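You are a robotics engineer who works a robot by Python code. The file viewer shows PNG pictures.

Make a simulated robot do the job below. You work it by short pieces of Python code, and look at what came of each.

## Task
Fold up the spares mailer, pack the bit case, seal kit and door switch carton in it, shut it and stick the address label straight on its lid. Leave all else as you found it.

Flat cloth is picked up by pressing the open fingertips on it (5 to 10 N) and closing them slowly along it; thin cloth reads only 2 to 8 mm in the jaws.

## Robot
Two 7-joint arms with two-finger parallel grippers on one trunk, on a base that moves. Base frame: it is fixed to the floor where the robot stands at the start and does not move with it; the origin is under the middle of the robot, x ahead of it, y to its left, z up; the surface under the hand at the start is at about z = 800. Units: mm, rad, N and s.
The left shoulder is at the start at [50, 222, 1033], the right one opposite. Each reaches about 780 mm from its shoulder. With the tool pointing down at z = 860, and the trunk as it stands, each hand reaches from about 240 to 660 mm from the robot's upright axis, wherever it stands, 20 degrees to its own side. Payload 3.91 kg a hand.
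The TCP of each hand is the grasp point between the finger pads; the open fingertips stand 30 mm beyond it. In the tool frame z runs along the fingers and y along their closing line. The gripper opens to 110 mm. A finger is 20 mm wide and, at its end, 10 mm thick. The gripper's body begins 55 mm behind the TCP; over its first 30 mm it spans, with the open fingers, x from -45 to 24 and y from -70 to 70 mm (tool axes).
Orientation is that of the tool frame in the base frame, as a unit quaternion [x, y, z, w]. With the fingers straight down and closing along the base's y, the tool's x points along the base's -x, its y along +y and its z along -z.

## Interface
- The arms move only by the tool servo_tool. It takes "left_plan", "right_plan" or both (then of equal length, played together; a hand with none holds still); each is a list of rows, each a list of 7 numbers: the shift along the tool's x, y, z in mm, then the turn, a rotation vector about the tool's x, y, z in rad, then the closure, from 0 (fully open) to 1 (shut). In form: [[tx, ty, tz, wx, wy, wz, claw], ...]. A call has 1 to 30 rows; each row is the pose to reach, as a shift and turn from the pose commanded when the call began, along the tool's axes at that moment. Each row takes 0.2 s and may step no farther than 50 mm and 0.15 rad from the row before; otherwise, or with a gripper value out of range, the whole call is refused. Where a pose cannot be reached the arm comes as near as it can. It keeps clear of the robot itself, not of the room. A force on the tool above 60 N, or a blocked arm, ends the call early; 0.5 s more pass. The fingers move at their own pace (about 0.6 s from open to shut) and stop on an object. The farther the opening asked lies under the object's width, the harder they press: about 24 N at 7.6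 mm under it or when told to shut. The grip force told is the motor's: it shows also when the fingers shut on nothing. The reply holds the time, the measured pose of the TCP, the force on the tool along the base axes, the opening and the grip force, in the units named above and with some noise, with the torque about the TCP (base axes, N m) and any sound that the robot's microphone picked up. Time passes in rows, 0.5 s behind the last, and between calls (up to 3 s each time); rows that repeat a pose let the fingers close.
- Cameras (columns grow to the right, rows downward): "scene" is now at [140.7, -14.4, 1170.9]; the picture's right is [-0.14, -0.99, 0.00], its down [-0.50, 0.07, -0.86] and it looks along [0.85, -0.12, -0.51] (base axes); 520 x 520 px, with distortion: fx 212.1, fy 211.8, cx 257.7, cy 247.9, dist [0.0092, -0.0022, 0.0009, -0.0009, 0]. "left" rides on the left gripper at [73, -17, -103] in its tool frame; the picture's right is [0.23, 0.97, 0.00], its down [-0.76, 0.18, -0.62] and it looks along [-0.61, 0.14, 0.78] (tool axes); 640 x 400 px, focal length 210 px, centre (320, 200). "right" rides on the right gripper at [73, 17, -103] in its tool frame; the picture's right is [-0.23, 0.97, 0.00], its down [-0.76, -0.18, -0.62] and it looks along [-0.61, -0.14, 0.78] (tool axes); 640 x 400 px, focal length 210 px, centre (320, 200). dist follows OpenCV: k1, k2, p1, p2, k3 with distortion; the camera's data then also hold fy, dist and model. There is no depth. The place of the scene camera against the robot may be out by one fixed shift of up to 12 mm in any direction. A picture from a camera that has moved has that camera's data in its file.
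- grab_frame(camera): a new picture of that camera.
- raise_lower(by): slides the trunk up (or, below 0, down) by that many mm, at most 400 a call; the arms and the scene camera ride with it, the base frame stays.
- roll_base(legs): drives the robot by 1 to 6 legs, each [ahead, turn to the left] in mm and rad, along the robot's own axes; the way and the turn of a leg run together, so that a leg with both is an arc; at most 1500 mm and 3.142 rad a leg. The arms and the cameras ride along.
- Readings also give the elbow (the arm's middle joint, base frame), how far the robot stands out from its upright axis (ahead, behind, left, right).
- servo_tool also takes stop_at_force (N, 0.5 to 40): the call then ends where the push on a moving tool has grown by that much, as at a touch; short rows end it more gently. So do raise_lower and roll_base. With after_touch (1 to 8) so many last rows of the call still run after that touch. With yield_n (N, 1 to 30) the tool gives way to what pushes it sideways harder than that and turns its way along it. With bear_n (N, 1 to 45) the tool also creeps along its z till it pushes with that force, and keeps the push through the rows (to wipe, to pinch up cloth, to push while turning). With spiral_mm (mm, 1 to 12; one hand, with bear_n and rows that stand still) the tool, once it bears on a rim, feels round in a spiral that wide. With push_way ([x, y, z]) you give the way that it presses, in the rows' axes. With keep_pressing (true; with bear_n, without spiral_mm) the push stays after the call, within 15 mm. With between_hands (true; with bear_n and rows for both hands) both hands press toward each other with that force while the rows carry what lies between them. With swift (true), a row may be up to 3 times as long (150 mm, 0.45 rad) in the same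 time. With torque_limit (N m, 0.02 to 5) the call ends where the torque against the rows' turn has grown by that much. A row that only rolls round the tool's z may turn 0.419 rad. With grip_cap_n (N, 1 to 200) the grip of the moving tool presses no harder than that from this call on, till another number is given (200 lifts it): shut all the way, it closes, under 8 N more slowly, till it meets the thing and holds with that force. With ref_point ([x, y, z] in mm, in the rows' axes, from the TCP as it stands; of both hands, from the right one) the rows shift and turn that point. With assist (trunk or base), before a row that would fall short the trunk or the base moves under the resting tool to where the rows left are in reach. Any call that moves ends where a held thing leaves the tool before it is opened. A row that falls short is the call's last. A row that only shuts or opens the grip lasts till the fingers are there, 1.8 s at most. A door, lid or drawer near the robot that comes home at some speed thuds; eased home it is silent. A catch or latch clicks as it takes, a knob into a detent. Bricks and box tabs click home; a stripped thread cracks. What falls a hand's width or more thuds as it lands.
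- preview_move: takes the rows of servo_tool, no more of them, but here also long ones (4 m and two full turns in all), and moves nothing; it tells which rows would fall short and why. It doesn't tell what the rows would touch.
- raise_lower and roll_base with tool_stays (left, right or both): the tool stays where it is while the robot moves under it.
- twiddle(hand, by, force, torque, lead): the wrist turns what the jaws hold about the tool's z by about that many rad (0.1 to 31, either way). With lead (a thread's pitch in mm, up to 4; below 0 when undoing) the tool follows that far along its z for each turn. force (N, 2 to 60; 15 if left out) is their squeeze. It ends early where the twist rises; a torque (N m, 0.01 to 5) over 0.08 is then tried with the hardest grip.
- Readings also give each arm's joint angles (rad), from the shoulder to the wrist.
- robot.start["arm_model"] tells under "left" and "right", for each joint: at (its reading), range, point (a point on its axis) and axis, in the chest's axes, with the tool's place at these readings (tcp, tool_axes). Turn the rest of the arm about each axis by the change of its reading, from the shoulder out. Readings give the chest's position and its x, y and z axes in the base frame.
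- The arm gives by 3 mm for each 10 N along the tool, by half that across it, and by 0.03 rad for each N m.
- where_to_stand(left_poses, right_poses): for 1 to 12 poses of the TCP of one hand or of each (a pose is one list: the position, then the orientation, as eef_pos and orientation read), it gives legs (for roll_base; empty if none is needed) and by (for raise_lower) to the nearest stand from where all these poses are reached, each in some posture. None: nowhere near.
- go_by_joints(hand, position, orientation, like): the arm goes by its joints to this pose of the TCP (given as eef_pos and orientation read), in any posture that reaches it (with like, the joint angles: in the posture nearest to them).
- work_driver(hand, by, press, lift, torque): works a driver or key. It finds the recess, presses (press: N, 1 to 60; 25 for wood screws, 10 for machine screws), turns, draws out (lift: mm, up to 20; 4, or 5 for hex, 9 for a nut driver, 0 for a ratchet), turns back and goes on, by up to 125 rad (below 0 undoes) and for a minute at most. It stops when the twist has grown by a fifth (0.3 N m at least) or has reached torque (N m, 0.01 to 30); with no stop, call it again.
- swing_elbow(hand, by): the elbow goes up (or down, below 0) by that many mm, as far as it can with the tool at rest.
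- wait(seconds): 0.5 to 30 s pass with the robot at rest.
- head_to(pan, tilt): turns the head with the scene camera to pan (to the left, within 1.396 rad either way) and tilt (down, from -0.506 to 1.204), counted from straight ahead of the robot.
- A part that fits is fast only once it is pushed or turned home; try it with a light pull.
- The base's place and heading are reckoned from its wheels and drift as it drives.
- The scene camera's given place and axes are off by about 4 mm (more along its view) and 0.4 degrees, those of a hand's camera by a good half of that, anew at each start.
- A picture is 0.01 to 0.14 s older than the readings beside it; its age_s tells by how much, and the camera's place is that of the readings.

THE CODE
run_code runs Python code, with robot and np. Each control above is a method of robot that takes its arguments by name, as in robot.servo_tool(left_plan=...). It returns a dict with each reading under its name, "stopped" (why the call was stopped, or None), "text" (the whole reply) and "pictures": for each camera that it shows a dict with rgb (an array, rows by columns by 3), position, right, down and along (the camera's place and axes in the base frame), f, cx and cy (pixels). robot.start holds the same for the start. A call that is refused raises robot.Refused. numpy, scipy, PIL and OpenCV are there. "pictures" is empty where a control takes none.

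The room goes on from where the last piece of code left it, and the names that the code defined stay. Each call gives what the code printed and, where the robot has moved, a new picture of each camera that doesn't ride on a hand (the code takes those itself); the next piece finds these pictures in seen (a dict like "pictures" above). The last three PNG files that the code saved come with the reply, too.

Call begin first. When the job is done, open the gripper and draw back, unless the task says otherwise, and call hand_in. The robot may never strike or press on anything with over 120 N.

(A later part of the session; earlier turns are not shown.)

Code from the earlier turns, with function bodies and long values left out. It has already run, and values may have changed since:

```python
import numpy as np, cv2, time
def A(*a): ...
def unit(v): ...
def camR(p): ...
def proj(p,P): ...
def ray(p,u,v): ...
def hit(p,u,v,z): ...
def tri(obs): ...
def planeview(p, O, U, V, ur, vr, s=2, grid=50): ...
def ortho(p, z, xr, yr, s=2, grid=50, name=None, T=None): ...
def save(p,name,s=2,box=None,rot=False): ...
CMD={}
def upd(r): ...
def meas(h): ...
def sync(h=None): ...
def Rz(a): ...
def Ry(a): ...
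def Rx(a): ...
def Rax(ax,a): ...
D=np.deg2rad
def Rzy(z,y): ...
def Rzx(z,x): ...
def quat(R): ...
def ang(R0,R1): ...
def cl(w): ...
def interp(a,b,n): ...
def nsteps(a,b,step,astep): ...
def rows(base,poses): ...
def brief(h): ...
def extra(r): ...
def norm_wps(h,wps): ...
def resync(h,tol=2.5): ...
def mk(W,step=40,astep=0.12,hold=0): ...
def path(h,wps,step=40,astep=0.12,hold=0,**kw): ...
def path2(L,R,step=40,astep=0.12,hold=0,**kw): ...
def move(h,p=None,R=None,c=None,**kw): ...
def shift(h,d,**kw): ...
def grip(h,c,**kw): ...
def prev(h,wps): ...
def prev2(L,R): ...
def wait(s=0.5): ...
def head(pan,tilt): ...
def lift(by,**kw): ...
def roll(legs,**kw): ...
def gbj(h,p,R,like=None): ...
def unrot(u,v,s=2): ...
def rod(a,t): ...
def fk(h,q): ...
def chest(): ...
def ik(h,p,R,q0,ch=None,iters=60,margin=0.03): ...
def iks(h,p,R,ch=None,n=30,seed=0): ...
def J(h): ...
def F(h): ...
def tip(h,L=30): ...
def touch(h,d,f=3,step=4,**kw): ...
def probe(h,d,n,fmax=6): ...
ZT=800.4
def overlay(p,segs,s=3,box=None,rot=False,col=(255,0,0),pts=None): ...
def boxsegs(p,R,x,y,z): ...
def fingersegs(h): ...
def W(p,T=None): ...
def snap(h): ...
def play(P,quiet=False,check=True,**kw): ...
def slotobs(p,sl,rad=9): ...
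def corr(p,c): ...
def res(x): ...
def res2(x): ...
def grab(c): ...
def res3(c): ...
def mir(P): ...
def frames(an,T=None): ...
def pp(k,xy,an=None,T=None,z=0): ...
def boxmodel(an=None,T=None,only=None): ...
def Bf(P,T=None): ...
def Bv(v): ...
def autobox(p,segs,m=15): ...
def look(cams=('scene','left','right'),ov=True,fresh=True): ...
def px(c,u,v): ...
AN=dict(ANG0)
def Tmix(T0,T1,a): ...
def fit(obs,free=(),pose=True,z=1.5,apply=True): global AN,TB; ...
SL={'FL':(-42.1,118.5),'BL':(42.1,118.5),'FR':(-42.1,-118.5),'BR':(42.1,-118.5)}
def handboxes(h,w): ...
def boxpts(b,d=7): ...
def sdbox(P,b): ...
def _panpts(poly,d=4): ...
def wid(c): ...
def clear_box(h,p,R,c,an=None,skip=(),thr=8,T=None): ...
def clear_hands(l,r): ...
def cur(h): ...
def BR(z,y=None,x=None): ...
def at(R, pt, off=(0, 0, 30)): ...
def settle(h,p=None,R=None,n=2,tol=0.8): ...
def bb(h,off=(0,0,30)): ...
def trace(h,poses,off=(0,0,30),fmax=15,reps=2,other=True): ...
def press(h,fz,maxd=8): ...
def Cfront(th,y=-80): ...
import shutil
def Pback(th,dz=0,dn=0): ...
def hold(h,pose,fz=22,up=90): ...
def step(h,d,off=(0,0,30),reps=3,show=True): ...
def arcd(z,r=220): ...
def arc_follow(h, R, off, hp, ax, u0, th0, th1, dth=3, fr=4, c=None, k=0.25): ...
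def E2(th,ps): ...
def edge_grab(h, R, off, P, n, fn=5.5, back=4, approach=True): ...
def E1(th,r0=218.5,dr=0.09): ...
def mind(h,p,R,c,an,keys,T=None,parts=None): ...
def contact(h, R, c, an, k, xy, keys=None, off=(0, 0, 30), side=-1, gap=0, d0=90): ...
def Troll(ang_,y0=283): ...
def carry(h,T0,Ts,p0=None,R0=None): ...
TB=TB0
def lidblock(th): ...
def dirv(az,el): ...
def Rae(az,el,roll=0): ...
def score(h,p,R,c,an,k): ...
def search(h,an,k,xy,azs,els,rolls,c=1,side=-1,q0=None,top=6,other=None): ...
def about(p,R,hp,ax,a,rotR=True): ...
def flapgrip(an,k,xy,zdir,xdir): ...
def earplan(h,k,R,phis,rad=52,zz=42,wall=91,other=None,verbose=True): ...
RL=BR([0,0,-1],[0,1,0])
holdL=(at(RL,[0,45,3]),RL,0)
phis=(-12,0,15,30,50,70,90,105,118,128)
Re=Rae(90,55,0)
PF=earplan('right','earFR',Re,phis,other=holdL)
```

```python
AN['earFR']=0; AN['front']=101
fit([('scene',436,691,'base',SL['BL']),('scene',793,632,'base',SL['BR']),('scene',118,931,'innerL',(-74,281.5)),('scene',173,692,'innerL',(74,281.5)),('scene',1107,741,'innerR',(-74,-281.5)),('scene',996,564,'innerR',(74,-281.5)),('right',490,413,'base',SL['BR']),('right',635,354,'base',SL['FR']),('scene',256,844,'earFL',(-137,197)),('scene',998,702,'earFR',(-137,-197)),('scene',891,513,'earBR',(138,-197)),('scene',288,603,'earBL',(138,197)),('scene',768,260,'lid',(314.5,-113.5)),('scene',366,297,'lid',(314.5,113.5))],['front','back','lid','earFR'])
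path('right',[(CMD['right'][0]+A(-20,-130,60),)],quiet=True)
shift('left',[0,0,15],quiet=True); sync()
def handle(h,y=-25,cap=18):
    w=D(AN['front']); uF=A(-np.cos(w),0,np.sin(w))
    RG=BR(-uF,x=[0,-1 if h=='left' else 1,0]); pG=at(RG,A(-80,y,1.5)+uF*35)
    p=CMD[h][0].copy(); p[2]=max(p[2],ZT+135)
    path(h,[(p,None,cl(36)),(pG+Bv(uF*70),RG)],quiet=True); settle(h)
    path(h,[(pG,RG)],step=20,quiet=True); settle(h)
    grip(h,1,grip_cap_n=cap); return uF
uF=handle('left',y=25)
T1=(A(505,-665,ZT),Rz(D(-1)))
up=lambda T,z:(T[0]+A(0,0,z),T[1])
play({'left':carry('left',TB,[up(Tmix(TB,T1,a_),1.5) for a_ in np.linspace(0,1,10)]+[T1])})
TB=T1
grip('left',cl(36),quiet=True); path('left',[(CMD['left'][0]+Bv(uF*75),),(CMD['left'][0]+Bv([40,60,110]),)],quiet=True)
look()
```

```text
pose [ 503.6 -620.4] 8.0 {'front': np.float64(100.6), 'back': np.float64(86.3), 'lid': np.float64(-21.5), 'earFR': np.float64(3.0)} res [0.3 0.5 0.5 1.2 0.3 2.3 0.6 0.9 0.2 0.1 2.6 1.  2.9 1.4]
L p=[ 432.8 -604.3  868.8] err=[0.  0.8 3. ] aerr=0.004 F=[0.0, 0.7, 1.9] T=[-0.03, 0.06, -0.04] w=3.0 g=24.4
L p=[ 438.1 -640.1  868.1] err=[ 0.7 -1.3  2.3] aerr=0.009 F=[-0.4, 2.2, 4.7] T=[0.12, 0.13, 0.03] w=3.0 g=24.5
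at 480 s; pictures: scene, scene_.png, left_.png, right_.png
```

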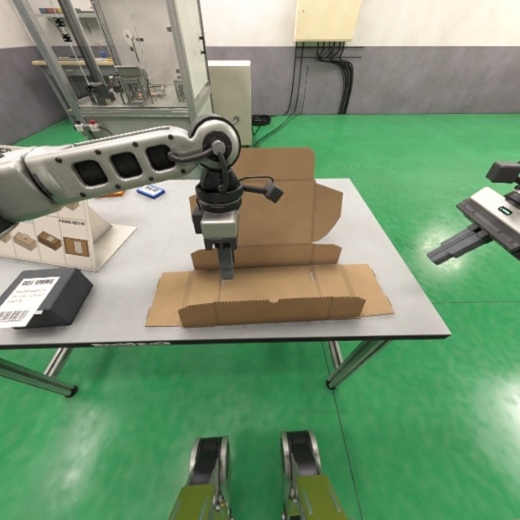

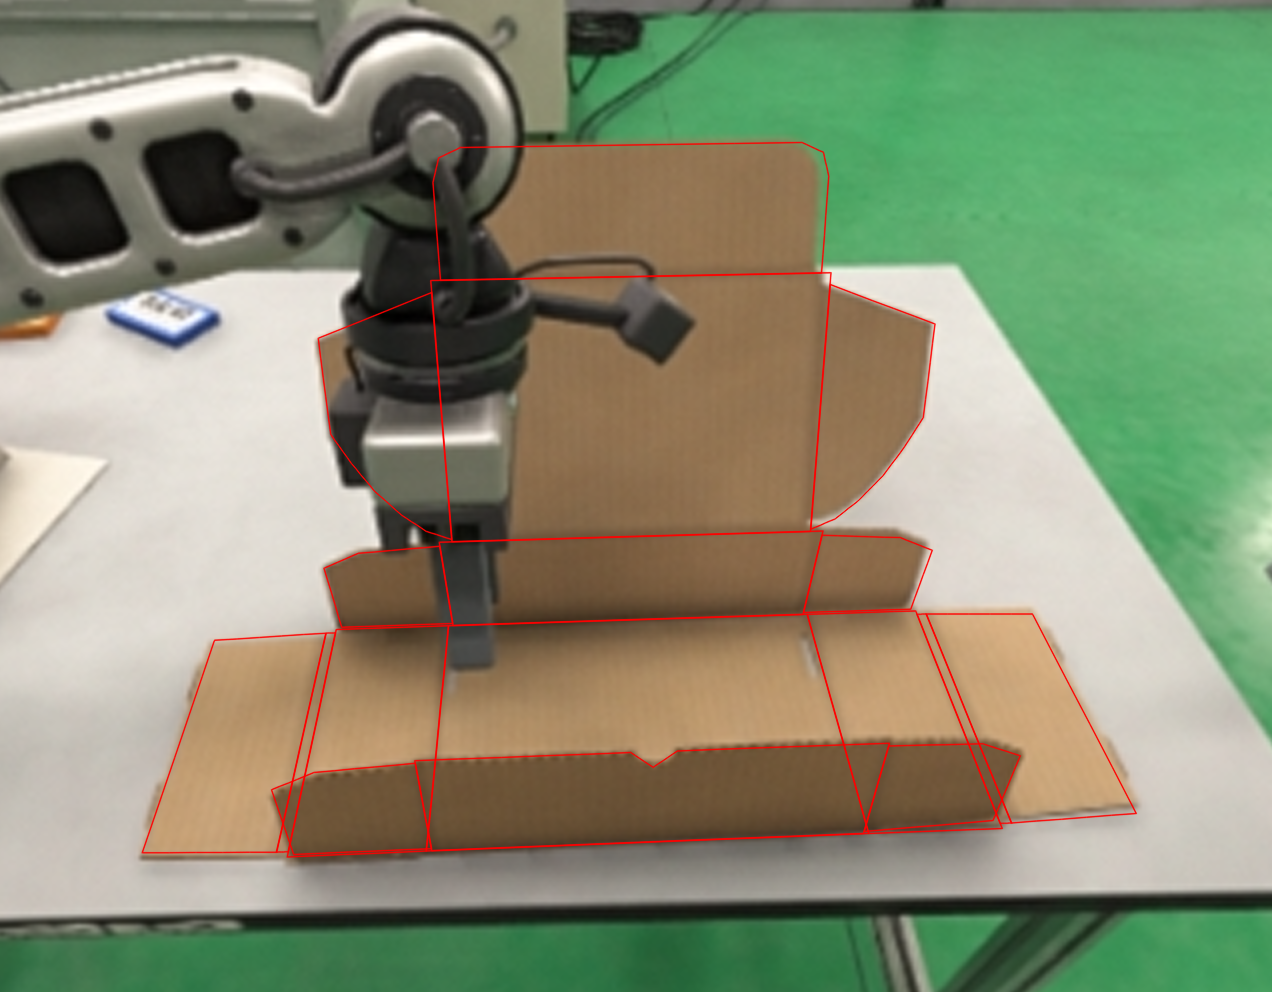

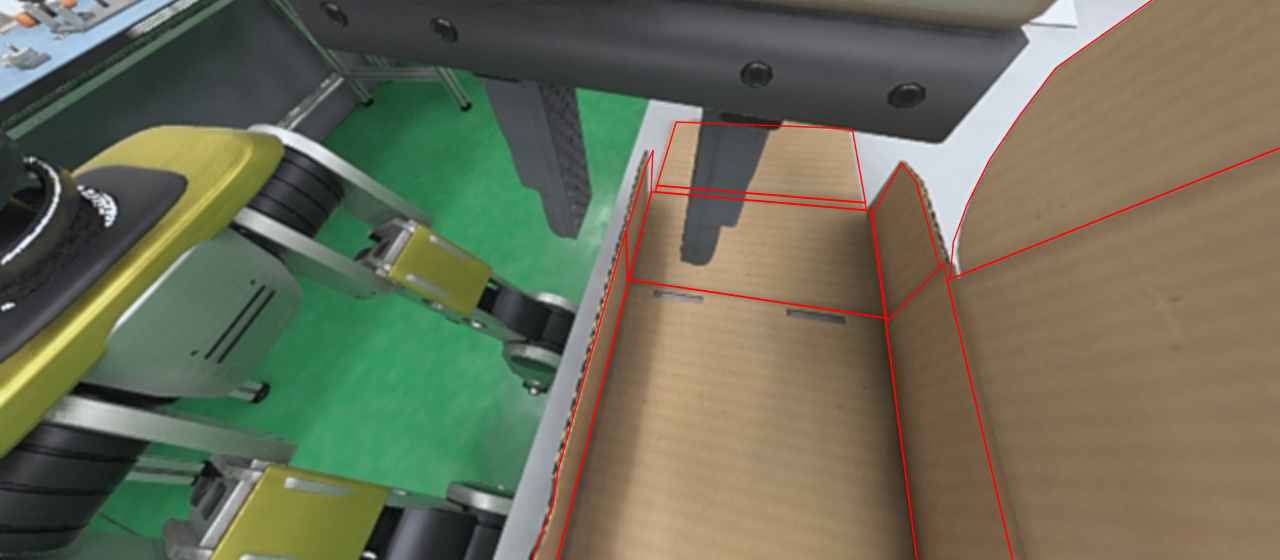

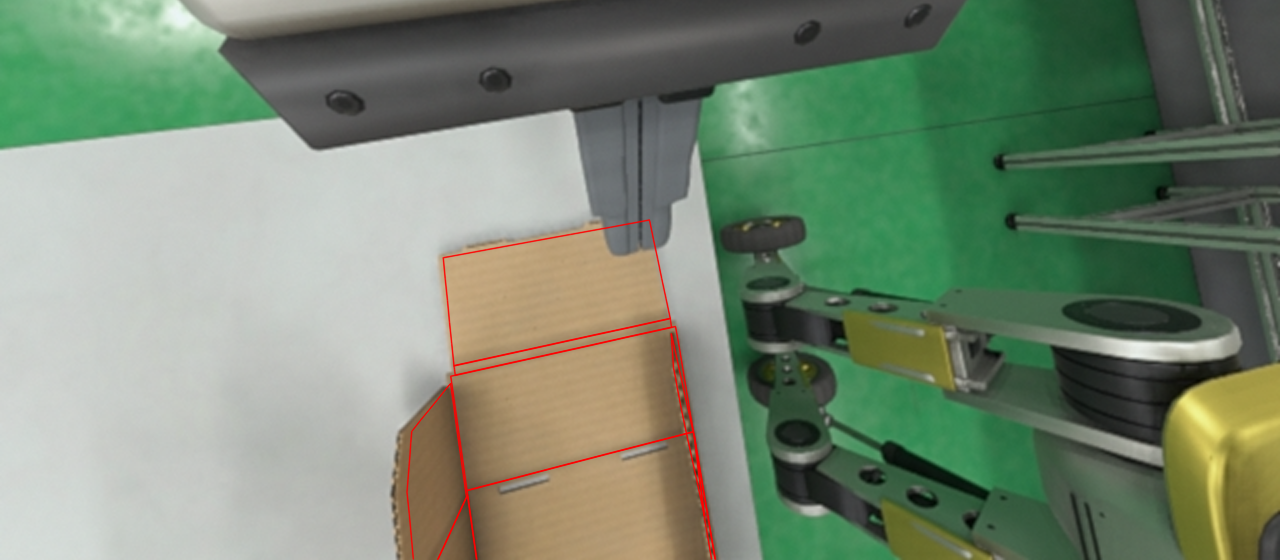

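```python
AN.update(back=85,earFR=2)
fit([('left',678,297,'base',SL['FL']),('left',816,316,'base',SL['BL']),('right',524,485,'base',SL['BR']),('right',645,452,'base',SL['FR']),('scene',141,858,'innerL',(-74,281.5)),('scene',1032,610,'innerR',(74,-281.5))])
def RX(h): return BR([0,0,-1],x=[0,-1 if h=='left' else 1,0])
def brace(h,x,y,fz=12):
    R=RX(h); p=at(R,[x,y,3]); q=CMD[h][0].copy(); q[2]=max(q[2],ZT+130)
    path(h,[(q,None,cl(66)),(p+A(0,0,95),R),(p+A(0,0,7),R)],quiet=True); settle(h)
    move(h,p-A(0,0,1.0),step=3,quiet=True,hold=1); print(bb(h))
    for w_ in (80,92,102,110): play({h:[(CMD[h][0],R,cl(w_))]*2},quiet=True,check=False)
    press(h,fz)
brace('left',-10,70)
AN['front']=88; look(('scene','left','right'))
```

```text
pose [ 504.4 -665.8] -0.55 {} res [0.6 1.1 0.2 1.3 0.9 1.3]
L ptB=[-11.2  69.    2.9] FB=[ 0.1 -0.1  0. ] w=65.7
L ptB=[-11.2  69.1   2.5] FB=[-0.5  2.  10.8] w=109.6
at 490 s; pictures: scene, scene_.png, left_.png, right_.png
```

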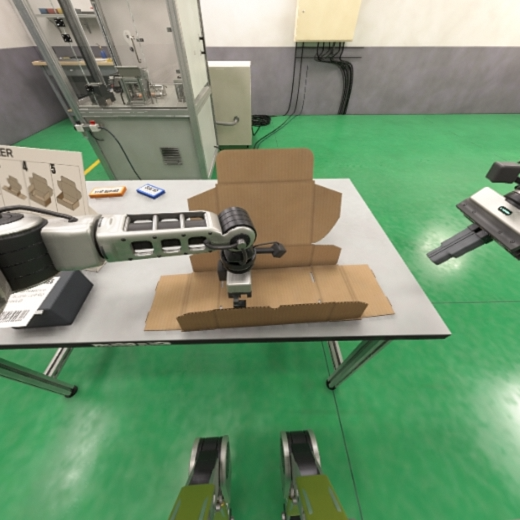

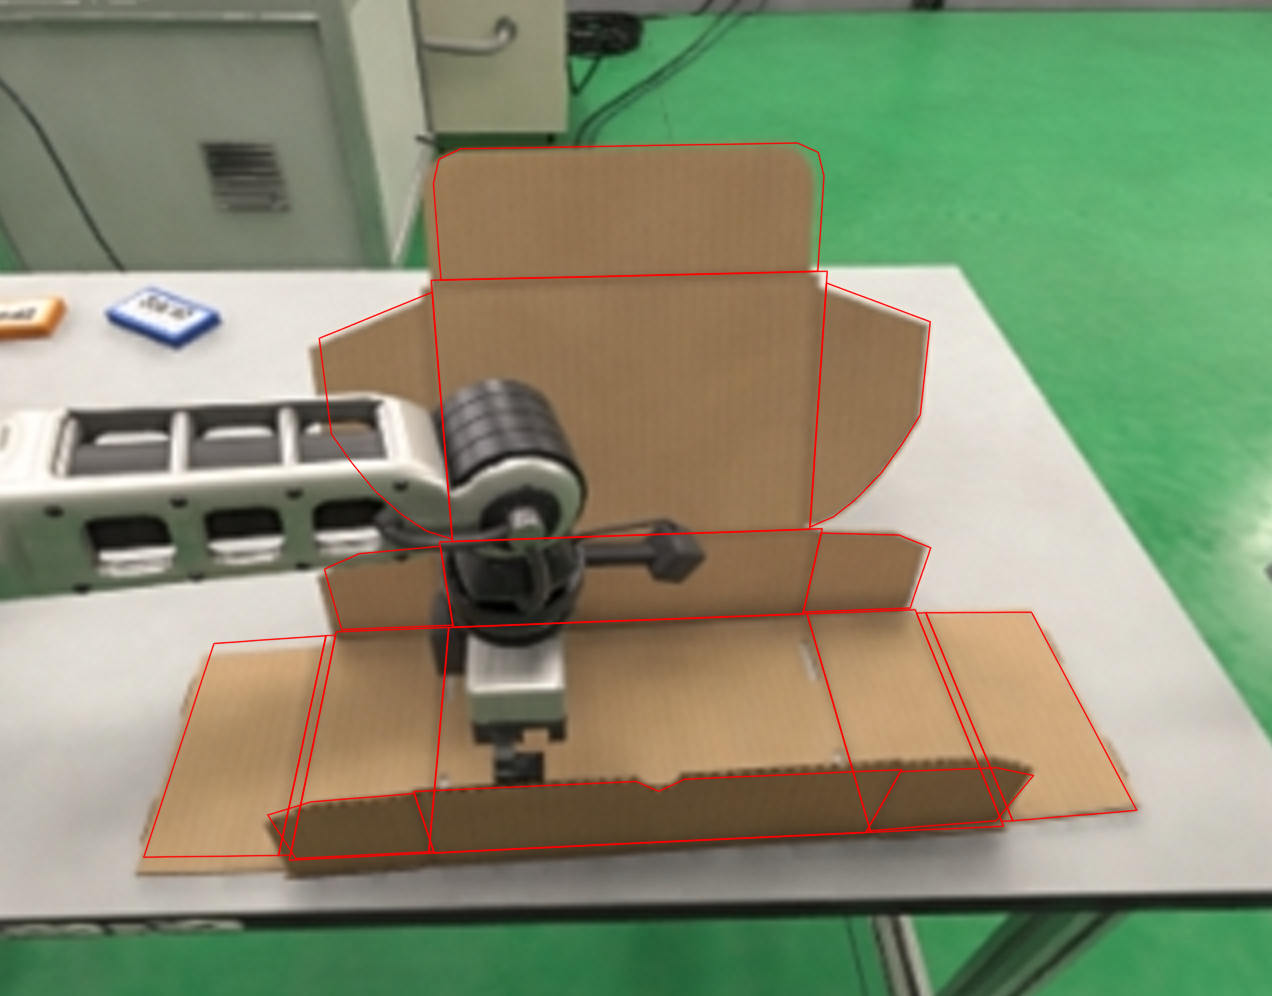

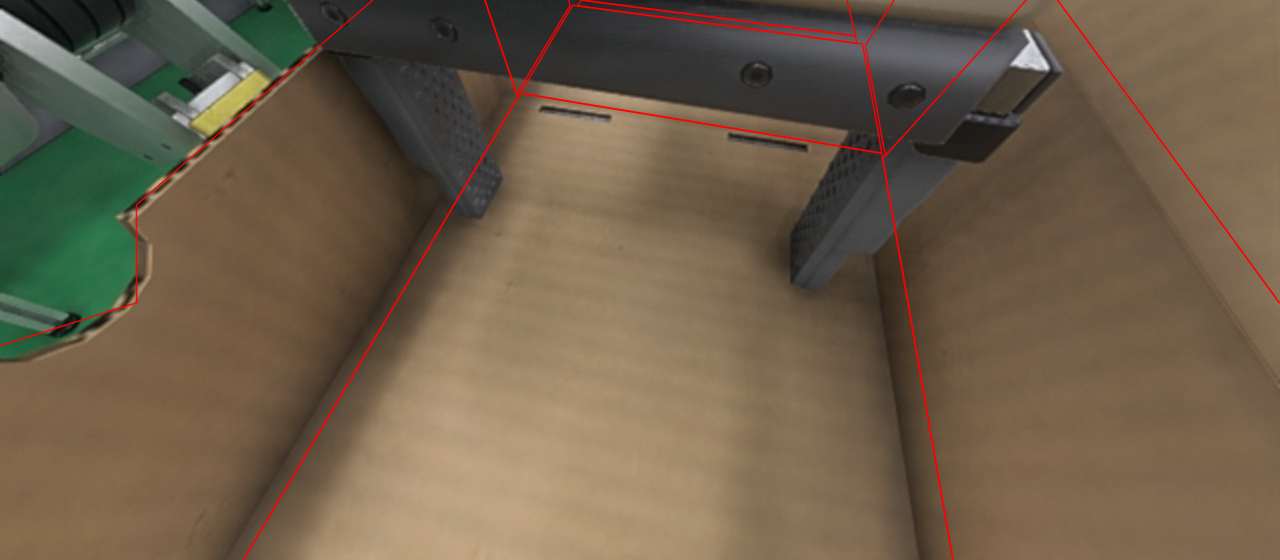

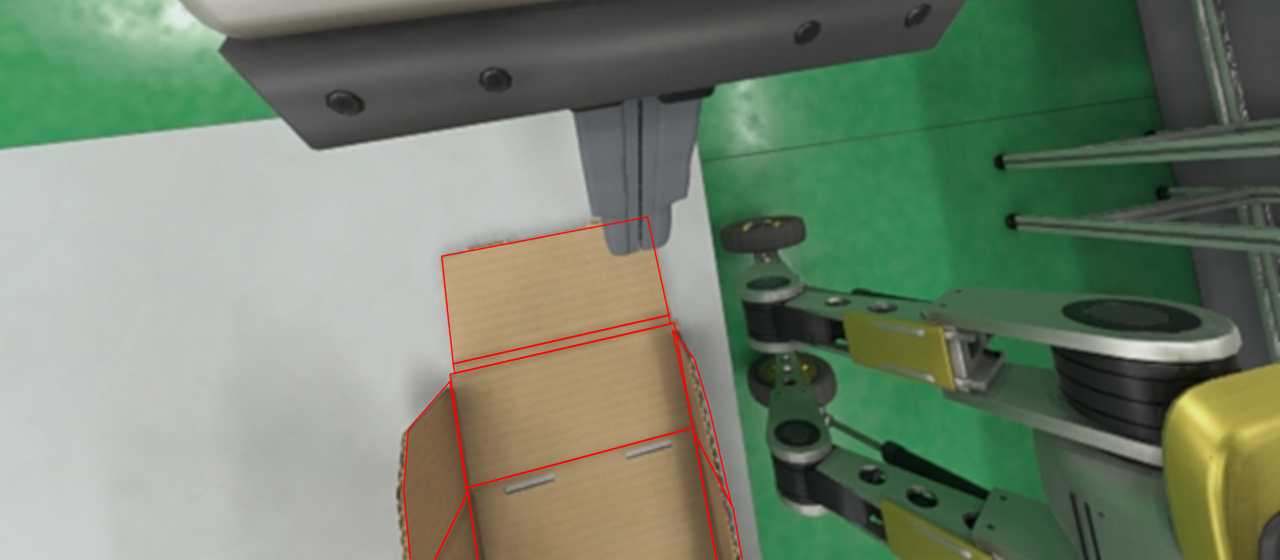

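```python
fit([('left',575,114,'base',SL['FL']),('left',768,143,'base',SL['BL']),('right',529,485,'base',SL['BR']),('right',649,449,'base',SL['FR']),('scene',136,874,'innerL',(-74,281.5)),('scene',1032,611,'innerR',(74,-281.5)),('scene',266,819,'earFL',(-137,197)),('scene',1030,768,'earFR',(-137,-197))],['front'])
shift('left',[0,0,10],quiet=True); grip('left',cl(66),quiet=True); sync('left')
def brace(h,x,y,fz=12,above=True):
    R=RX(h); p=at(R,[x,y,3]); q=CMD[h][0].copy(); q[2]=max(q[2],ZT+130)
    path(h,([(q,None,cl(66)),(p+A(0,0,95),R)] if above else [])+[(p+A(0,0,6),R)],quiet=True); settle(h)
    move(h,p-A(0,0,1.5),step=3,quiet=True,hold=1); press(h,8)
    for w_ in (80,92,102,110): play({h:[(CMD[h][0],R,cl(w_))]*2},quiet=True,check=False)
    press(h,fz)
brace('left',-11,70,above=False)
AN['front']=87; look(('scene','left','right'))
```

```text
pose [ 498.8 -665.4] 0.42 {'front': np.float64(94.6)} res [1.9 1.4 1.4 0.3 1.6 2.2 1.1 0.5]
L ptB=[-12.9  70.5   2.5] FB=[1.5 0.6 6.5] w=65.4
L ptB=[-12.7  70.8   2.5] FB=[-2.   2.4 13.2] w=110.0
at 503 s; pictures: scene, scene_.png, left_.png, right_.png
```

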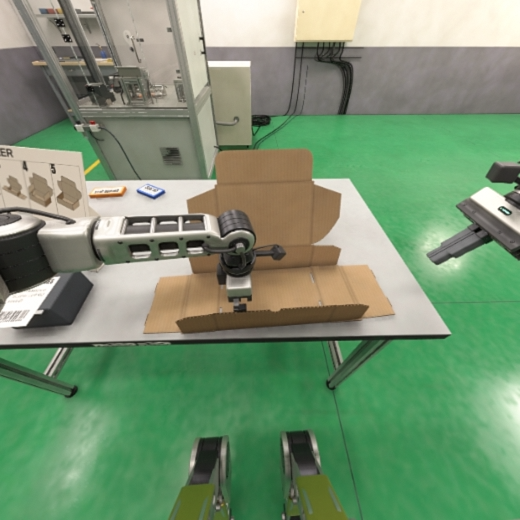

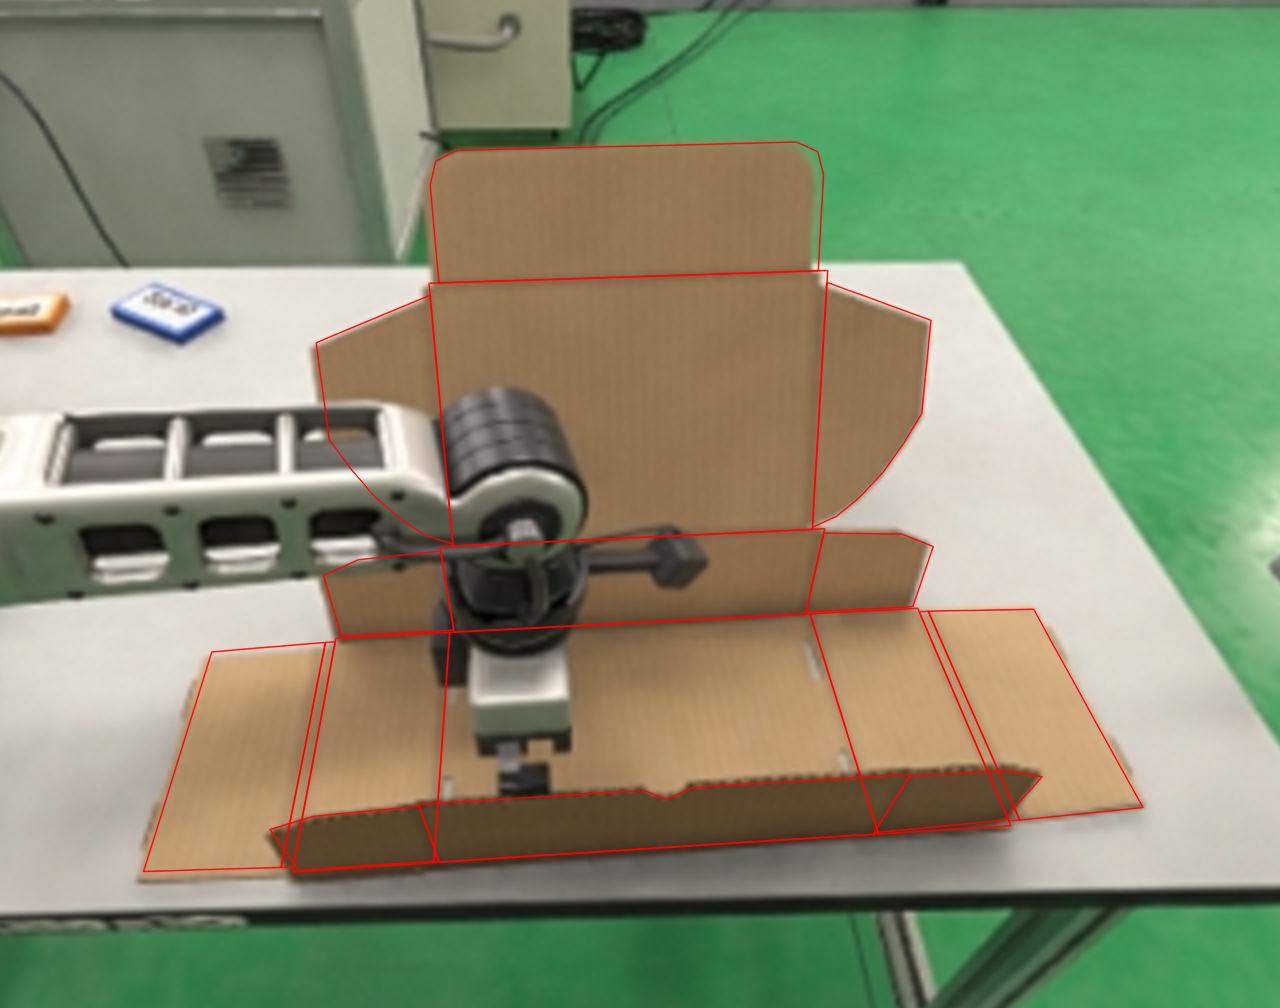

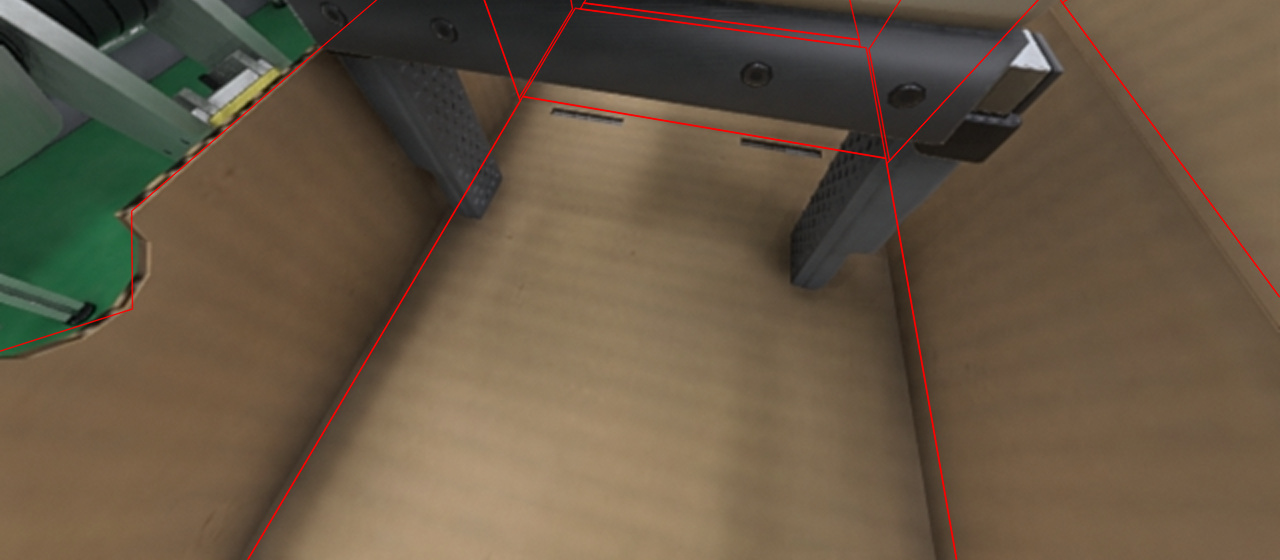

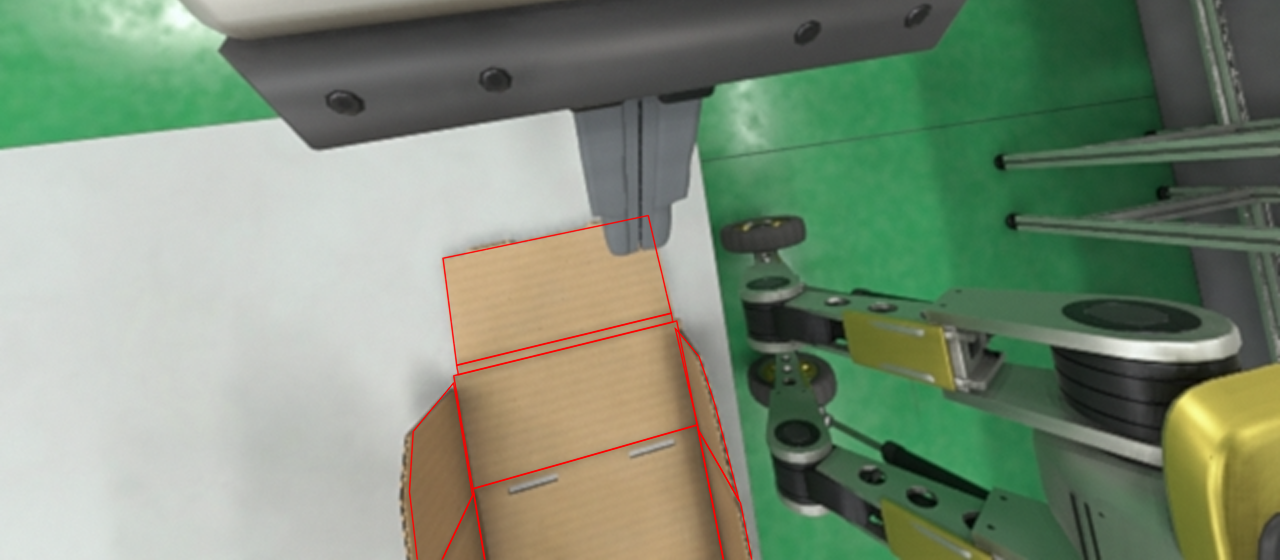

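```python
fit([('left',587,116,'base',SL['FL']),('left',781,148,'base',SL['BL']),('right',533,485,'base',SL['BR']),('right',653,448,'base',SL['FR']),('scene',138,881,'innerL',(-74,281.5)),('scene',1034,608,'innerR',(74,-281.5)),('scene',268,832,'earFL',(-137,197)),('scene',1038,772,'earFR',(-137,-197))],['front'])
class Halt(Exception): pass
_trace0=trace
def trace(*a,**k):
    if not _trace0(*a,**k): raise Halt('force')
Re=Rae(90,55,0)
phis=(-14,0,8,16,28,42,58,75,90,105,118,128)
PF=earplan('right','earFR',Re,phis,rad=54,zz=24,other=cur('left'))
path('right',[(PF[0][0]+Bv([0,-30,110]),Re,1),(PF[0][0],Re,1)],quiet=True); settle('right')
try: trace('right',PF[1:],reps=0,fmax=5); AN['earFR']=128
except Halt: pass
look(('scene','right'))
```

```text
pose [ 495.4 -664.7] 0.92 {'front': np.float64(90.9)} res [0.8 0.8 1.  1.  0.9 1.9 0.5 0.7]
-14 [-115. -168.   26.] {} (133.6, 'cam/cam')
0 [ -97. -175.   26.] {} (132.7, 'cam/cam')
8 [ -88. -177.   26.] {} (131.4, 'cam/cam')
16 [ -78. -177.   25.] {} (129.2, 'cam/cam')
28 [ -66. -176.   25.] {} (125.8, 'cam/cam')
42 [ -54. -171.   25.] {} (120.2, 'cam/cam')
58 [ -41. -161.   25.] {} (110.2, 'cam/cam')
75 [ -30. -146.   25.] {} (95.8, 'cam/cam')
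90 [ -26. -131.   25.] {} (80.8, 'cam/cam')
105 [ -24. -119.   25.] {} (68.8, 'cam/cam')
118 [ -26. -107.   25.] {} (57.7, 'cam/cam')
128 [-28. -99.  25.] {} (50.3, 'cam/cam')
R ptB=[ -96.4 -174.2   25.4] FB=[ 0.1 -0.5  0.3] w=0.1 | o [-1.4  1.8 12.2] 
R ptB=[ -89.2 -176.7   25.4] FB=[-0.4  0.3 -0.4] w=0.1 | o [-1.4  3.1 11.8] 
R ptB=[ -78.7 -176.2   24.2] FB=[-1.  -0.1  0.2] w=0.1 | o [-1.5  1.8 11.8] 
R ptB=[ -68.6 -175.1   24.6] FB=[-1.4  0.1 -0.9] w=0.1 | o [-0.7  0.2 11.8] 
R ptB=[ -55.1 -169.4   23.2] FB=[-0.3 -0.7 -0.1] w=0.1 | o [-1.4  1.1 11.9] 
R ptB=[ -42.7 -160.3   22.6] FB=[-1.1 -1.3 -0.2] w=0.1 | o [-1.2  1.8 11.6] 
R ptB=[ -31.6 -145.9   24. ] FB=[-0.2 -0.2 -0.9] w=0.1 | o [-1.5  1.5 11.5] 
R ptB=[ -28.9 -131.3   22.6] FB=[ 0.1 -0.4 -0.3] w=0.1 | o [-1.4  2.8 13. ] 
R ptB=[ -27.1 -118.7   22.3] FB=[-0.5 -0.4 -0.9] w=0.1 | o [-0.8  1.9 11.5] 
R ptB=[ -28.8 -107.6   23.2] FB=[ 0.5 -1.3  0.1] w=0.1 | o [-2.1  1.7 12.6] 
R ptB=[-31.7 -99.4  23.8] FB=[-0.1 -1.7 -1.1] w=0.1 | o [-1.   2.5 12.5]
at 513 s; pictures: scene, scene_.png, right_.png
```

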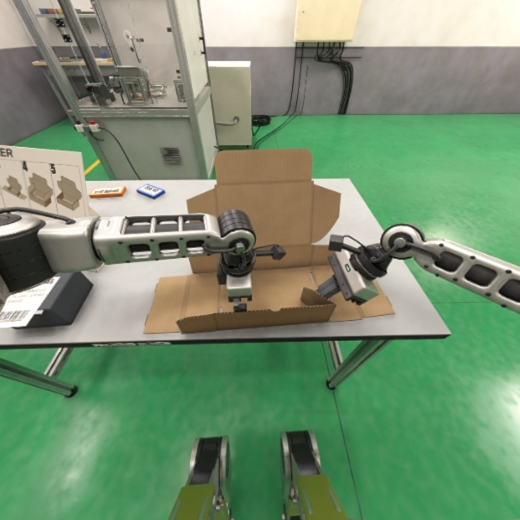

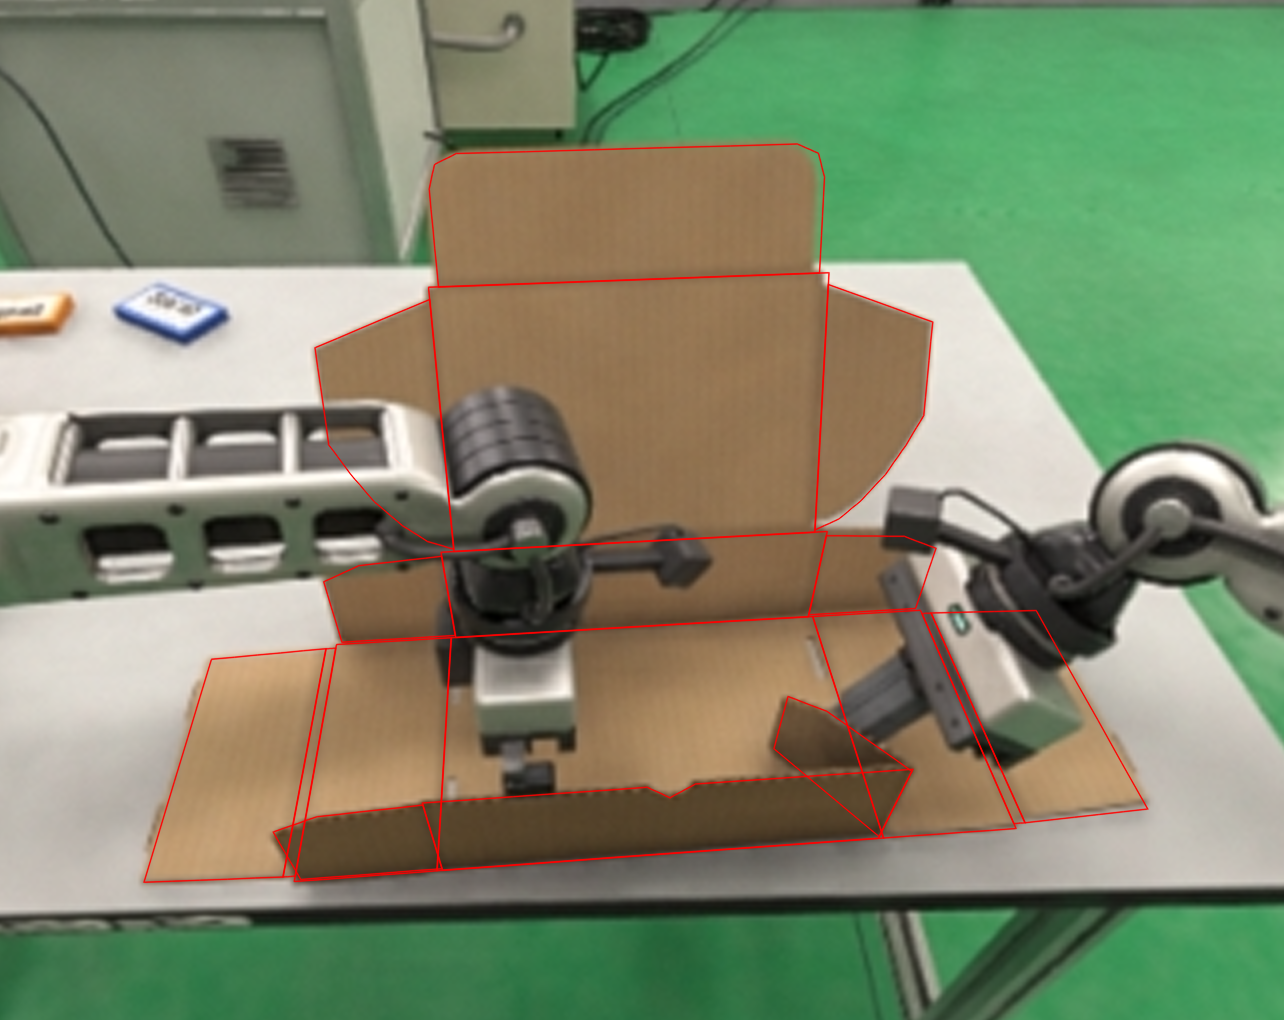

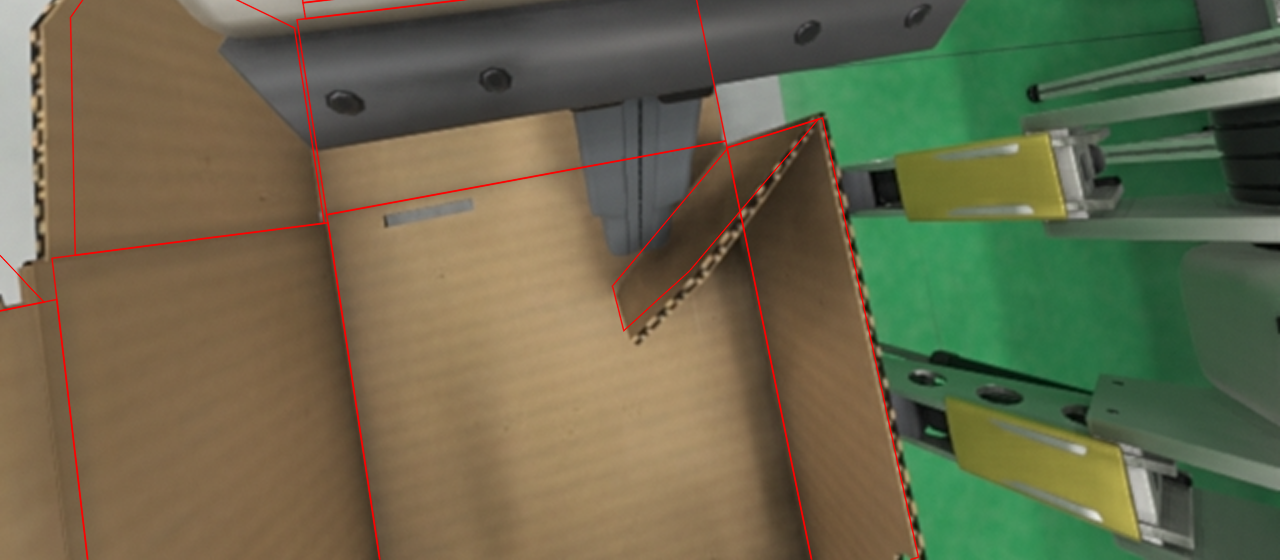

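```python
wait(1)
path('right',[PF[-2],PF[-3],PF[-4],PF[-5],(PF[-5][0]+Bv([20,-50,70]),)],quiet=True)
AN['earFR']=95; look(('scene','right'))
```

```text
at 516 s; pictures: scene, scene_.png, right_.png
```

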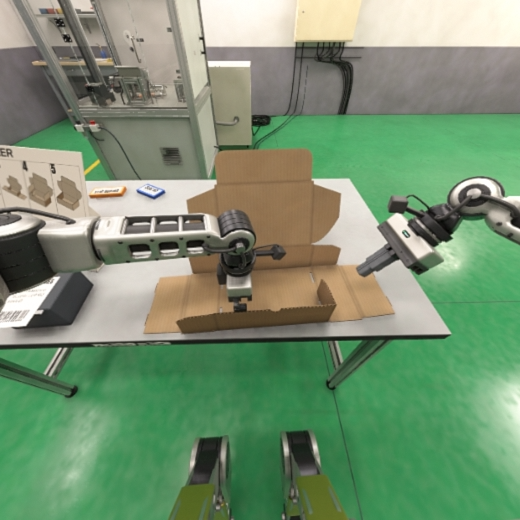

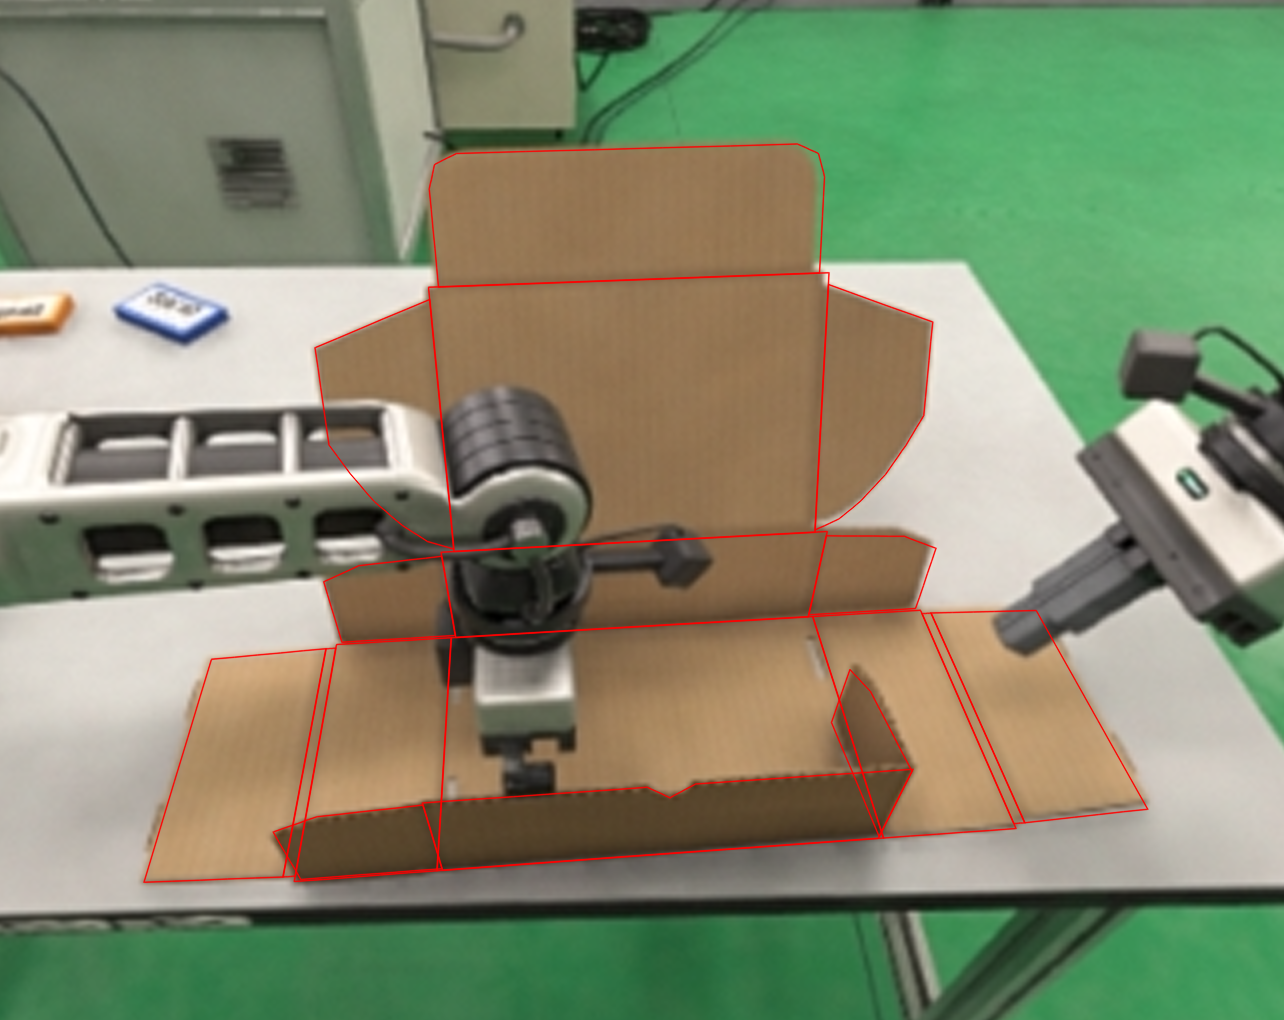

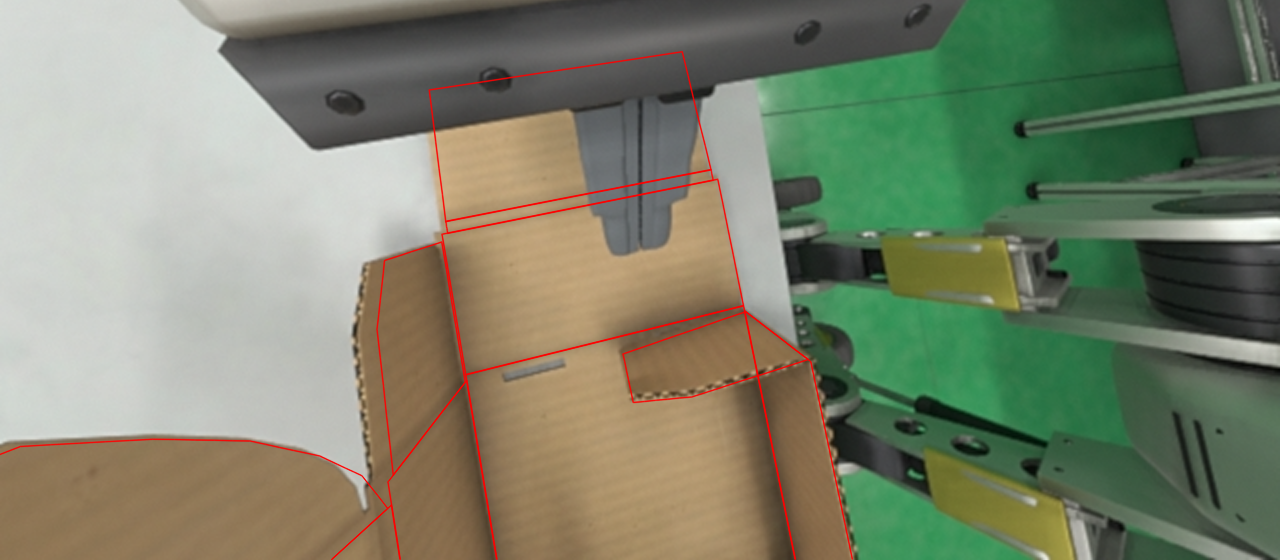

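```python
fit([('right',534,369,'base',SL['BR']),('scene',817,657,'base',SL['BR']),('scene',144,882,'innerL',(-74,281.5)),('scene',1147,808,'innerR',(-74,-281.5)),('right',366,263,'earBR',(138,-197)),('right',356,333,'earBR',(150,-173)),('scene',932,540,'earBR',(138,-197)),('scene',324,578,'earBL',(138,197)),('scene',825,276,'lid',(314.5,-113.5)),('scene',429,289,'lid',(314.5,113.5)),('right',632,398,'earFR',(-137,-197)),('scene',853,666,'earFR',(-137,-197))],['back','lid','earFR'])
RL=BR([0,0,-1],[0,1,0]); holdL=(at(RL,[-40,-25,3]),RL,0); print(clear_box('left',*holdL))
P=[]
for th in (70,80,92,104,114,122,128,133,137):
    an=dict(AN,back=th,lid=lidblock(th)); Rq=Rae(123 if th>100 else 118,22,25); p=contact('right',Rq,1,an,'back',(142,-94),d0=40); P.append((p,Rq,1))
    print(th,round(an['lid']),np.round(Bf(p+Rq[:,2]*30)),clear_box('right',p,Rq,1,an,thr=4),clear_hands(holdL,P[-1]))
R0=Rae(105,22,5)
pre=[(at(R0,[60,-260,110]),Rae(95,30,0),1),(at(R0,[125,-235,62]),R0,1),(at(R0,[125,-105,58]),R0,1)]
for q in interp(pre[0],pre[1],3)+interp(pre[1],pre[2],4)+interp(pre[2],P[0],2): print(clear_box('right',*q))
print(prev('right',pre+P))
```

```text
pose [ 495.9 -665.1] 1.24 {'back': np.float64(80.7), 'lid': np.float64(-14.7), 'earFR': np.float64(93.7)} res [1.  0.9 0.9 1.5 1.2 0.9 1.3 0.3 4.5 3.1 1.2 0.6]
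{'base:tip+': -0.0, 'base:tip-': -0.0, 'table:tip+': 3.0, 'table:tip-': 3.0}
70 -15 [112. -94.  56.] {'back:tip-': 0.0, 'back:fin-': 1.6, 'lid:tip-': 2.6, 'lid:fin-': -0.3, 'dustR:fin-': -0.6, 'dustR:body': -9.2, 'dustR:cam': -4.9, 'earBR:fin-': 2.2} (102.3, 'body/tip-')
80 -15 [102. -94.  61.] {'back:tip-': 0.0, 'back:fin-': 3.8, 'lid:tip-': 3.5, 'lid:fin-': 2.6, 'dustR:fin-': 2.6, 'dustR:body': -7.4, 'earBR:fin-': 3.8} (91.4, 'body/tip-')
92 -15 [ 90. -94.  64.] {'back:tip-': 0.1, 'dustR:body': -6.2} (78.7, 'body/tip-')
104 -15 [ 77. -94.  65.] {'back:tip-': 0.1, 'dustR:body': -4.5} (65.8, 'body/tip-')
114 -15 [ 65. -94.  63.] {'back:tip-': 0.1} (55.2, 'body/tip-')
122 -23 [ 57. -94.  60.] {'back:tip-': 0.1} (48.1, 'body/tip-')
128 -32 [ 51. -94.  58.] {'back:tip+': 4.0, 'back:tip-': 0.1, 'dustR:body': 3.5} (43.3, 'body/tip-')
133 -38 [ 46. -94.  55.] {'back:tip+': 3.2, 'back:tip-': 0.1, 'dustR:body': 2.4} (40.3, 'body/tip-')
137 -43 [ 42. -94.  52.] {'back:tip+': 2.7, 'back:tip-': 0.0, 'dustR:body': 1.0} (38.7, 'body/tip-')
{}
{}
{}
{}
{}
{}
{'dustR:cam': -1.9}
{'dustR:body': 2.5}
{'dustR:body': -5.0}
right hand would fall short: row 2, 3, 4, 5, 6, 7, 8 (row 2: the arm is stretched; short by 54.0 mm and 0.14 rad; another posture of the arm reaches the last pose; with assist the robot looks for a place from which the rows are in reach)
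at 516 s; pictures: scene
```

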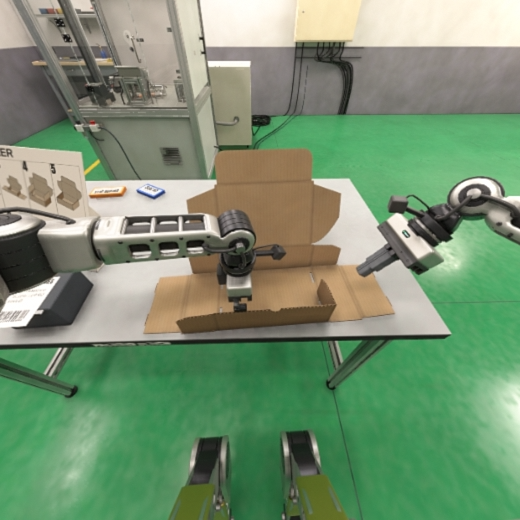

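```python
ch0=chest(); chn=(ch0[0]+A(100,0,0),ch0[1])
out=[]
for az in (110,120,130):
  for el in (8,15,22):
    for ro in (-25,0,25):
        R=Rae(az,el,ro); sc=[]
        for th,ld in ((80,-15),(105,-15),(135,-40)):
            an=dict(AN,back=th,lid=ld); p=contact('right',R,1,an,'back',(140,-96),d0=40); s=score('right',p,R,1,an,'back')
            q,e,_=ik('right',p,R,[1.05,0.6,-1.3,1.0,-0.8,1.7,-2.0],chn)
            sc.append(s if e<0.003 else -99)
        out.append((min(sc),az,el,ro,sc,np.round(q,2)))
out.sort(key=lambda x:-x[0])
for o in out[:6]: print(o)
```

```text
(3.9, 130, 15, 0, [3.9, 5.0, 9.5], array([ 0.94,  0.67, -1.31,  1.06, -0.73,  1.77, -2.02]))
(2.9, 120, 15, 25, [2.9, 6.5, 5.5], array([ 0.9 ,  0.8 , -1.34,  1.21, -0.64,  1.58, -1.54]))
(1.3, 130, 15, 25, [1.3, 7.6, 5.2], array([ 0.97,  0.68, -1.38,  1.06, -0.69,  1.75, -1.6 ]))
(-4.0, 120, 8, 0, [2.8, 2.8, -4.0], array([ 0.83,  0.73, -1.25,  1.09, -0.61,  1.69, -2.01]))
(-4.2, 110, 15, 25, [-4.2, -1.1, -0.7], array([ 0.83,  0.91, -1.3 ,  1.36, -0.59,  1.39, -1.51]))
(-4.6, 110, 22, -25, [-4.6, -2.7, 1.3], array([ 0.79,  0.94, -1.19,  1.46, -0.75,  1.34, -2.26]))
at 516 s; pictures: none, as the robot has not moved
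```

```python
def unbrace(h,up=115):
    shift(h,[0,0,8],quiet=True); grip(h,cl(66),quiet=True); sync(h); shift(h,[0,0,up],quiet=True)
unbrace('left')
path('left',[(at(RL,[-20,40,150]),RL,0)],quiet=True)
path('right',[(at(Rae(95,30,0),[30,-260,110]),Rae(95,30,0),1)],quiet=True)
roll([[100,0]],tool_stays='both')
AN['front']=92; look()
```

```text
None [187.9, -612.1, -0.014]
at 528 s; pictures: scene, scene_.png, left_.png, right_.png
```

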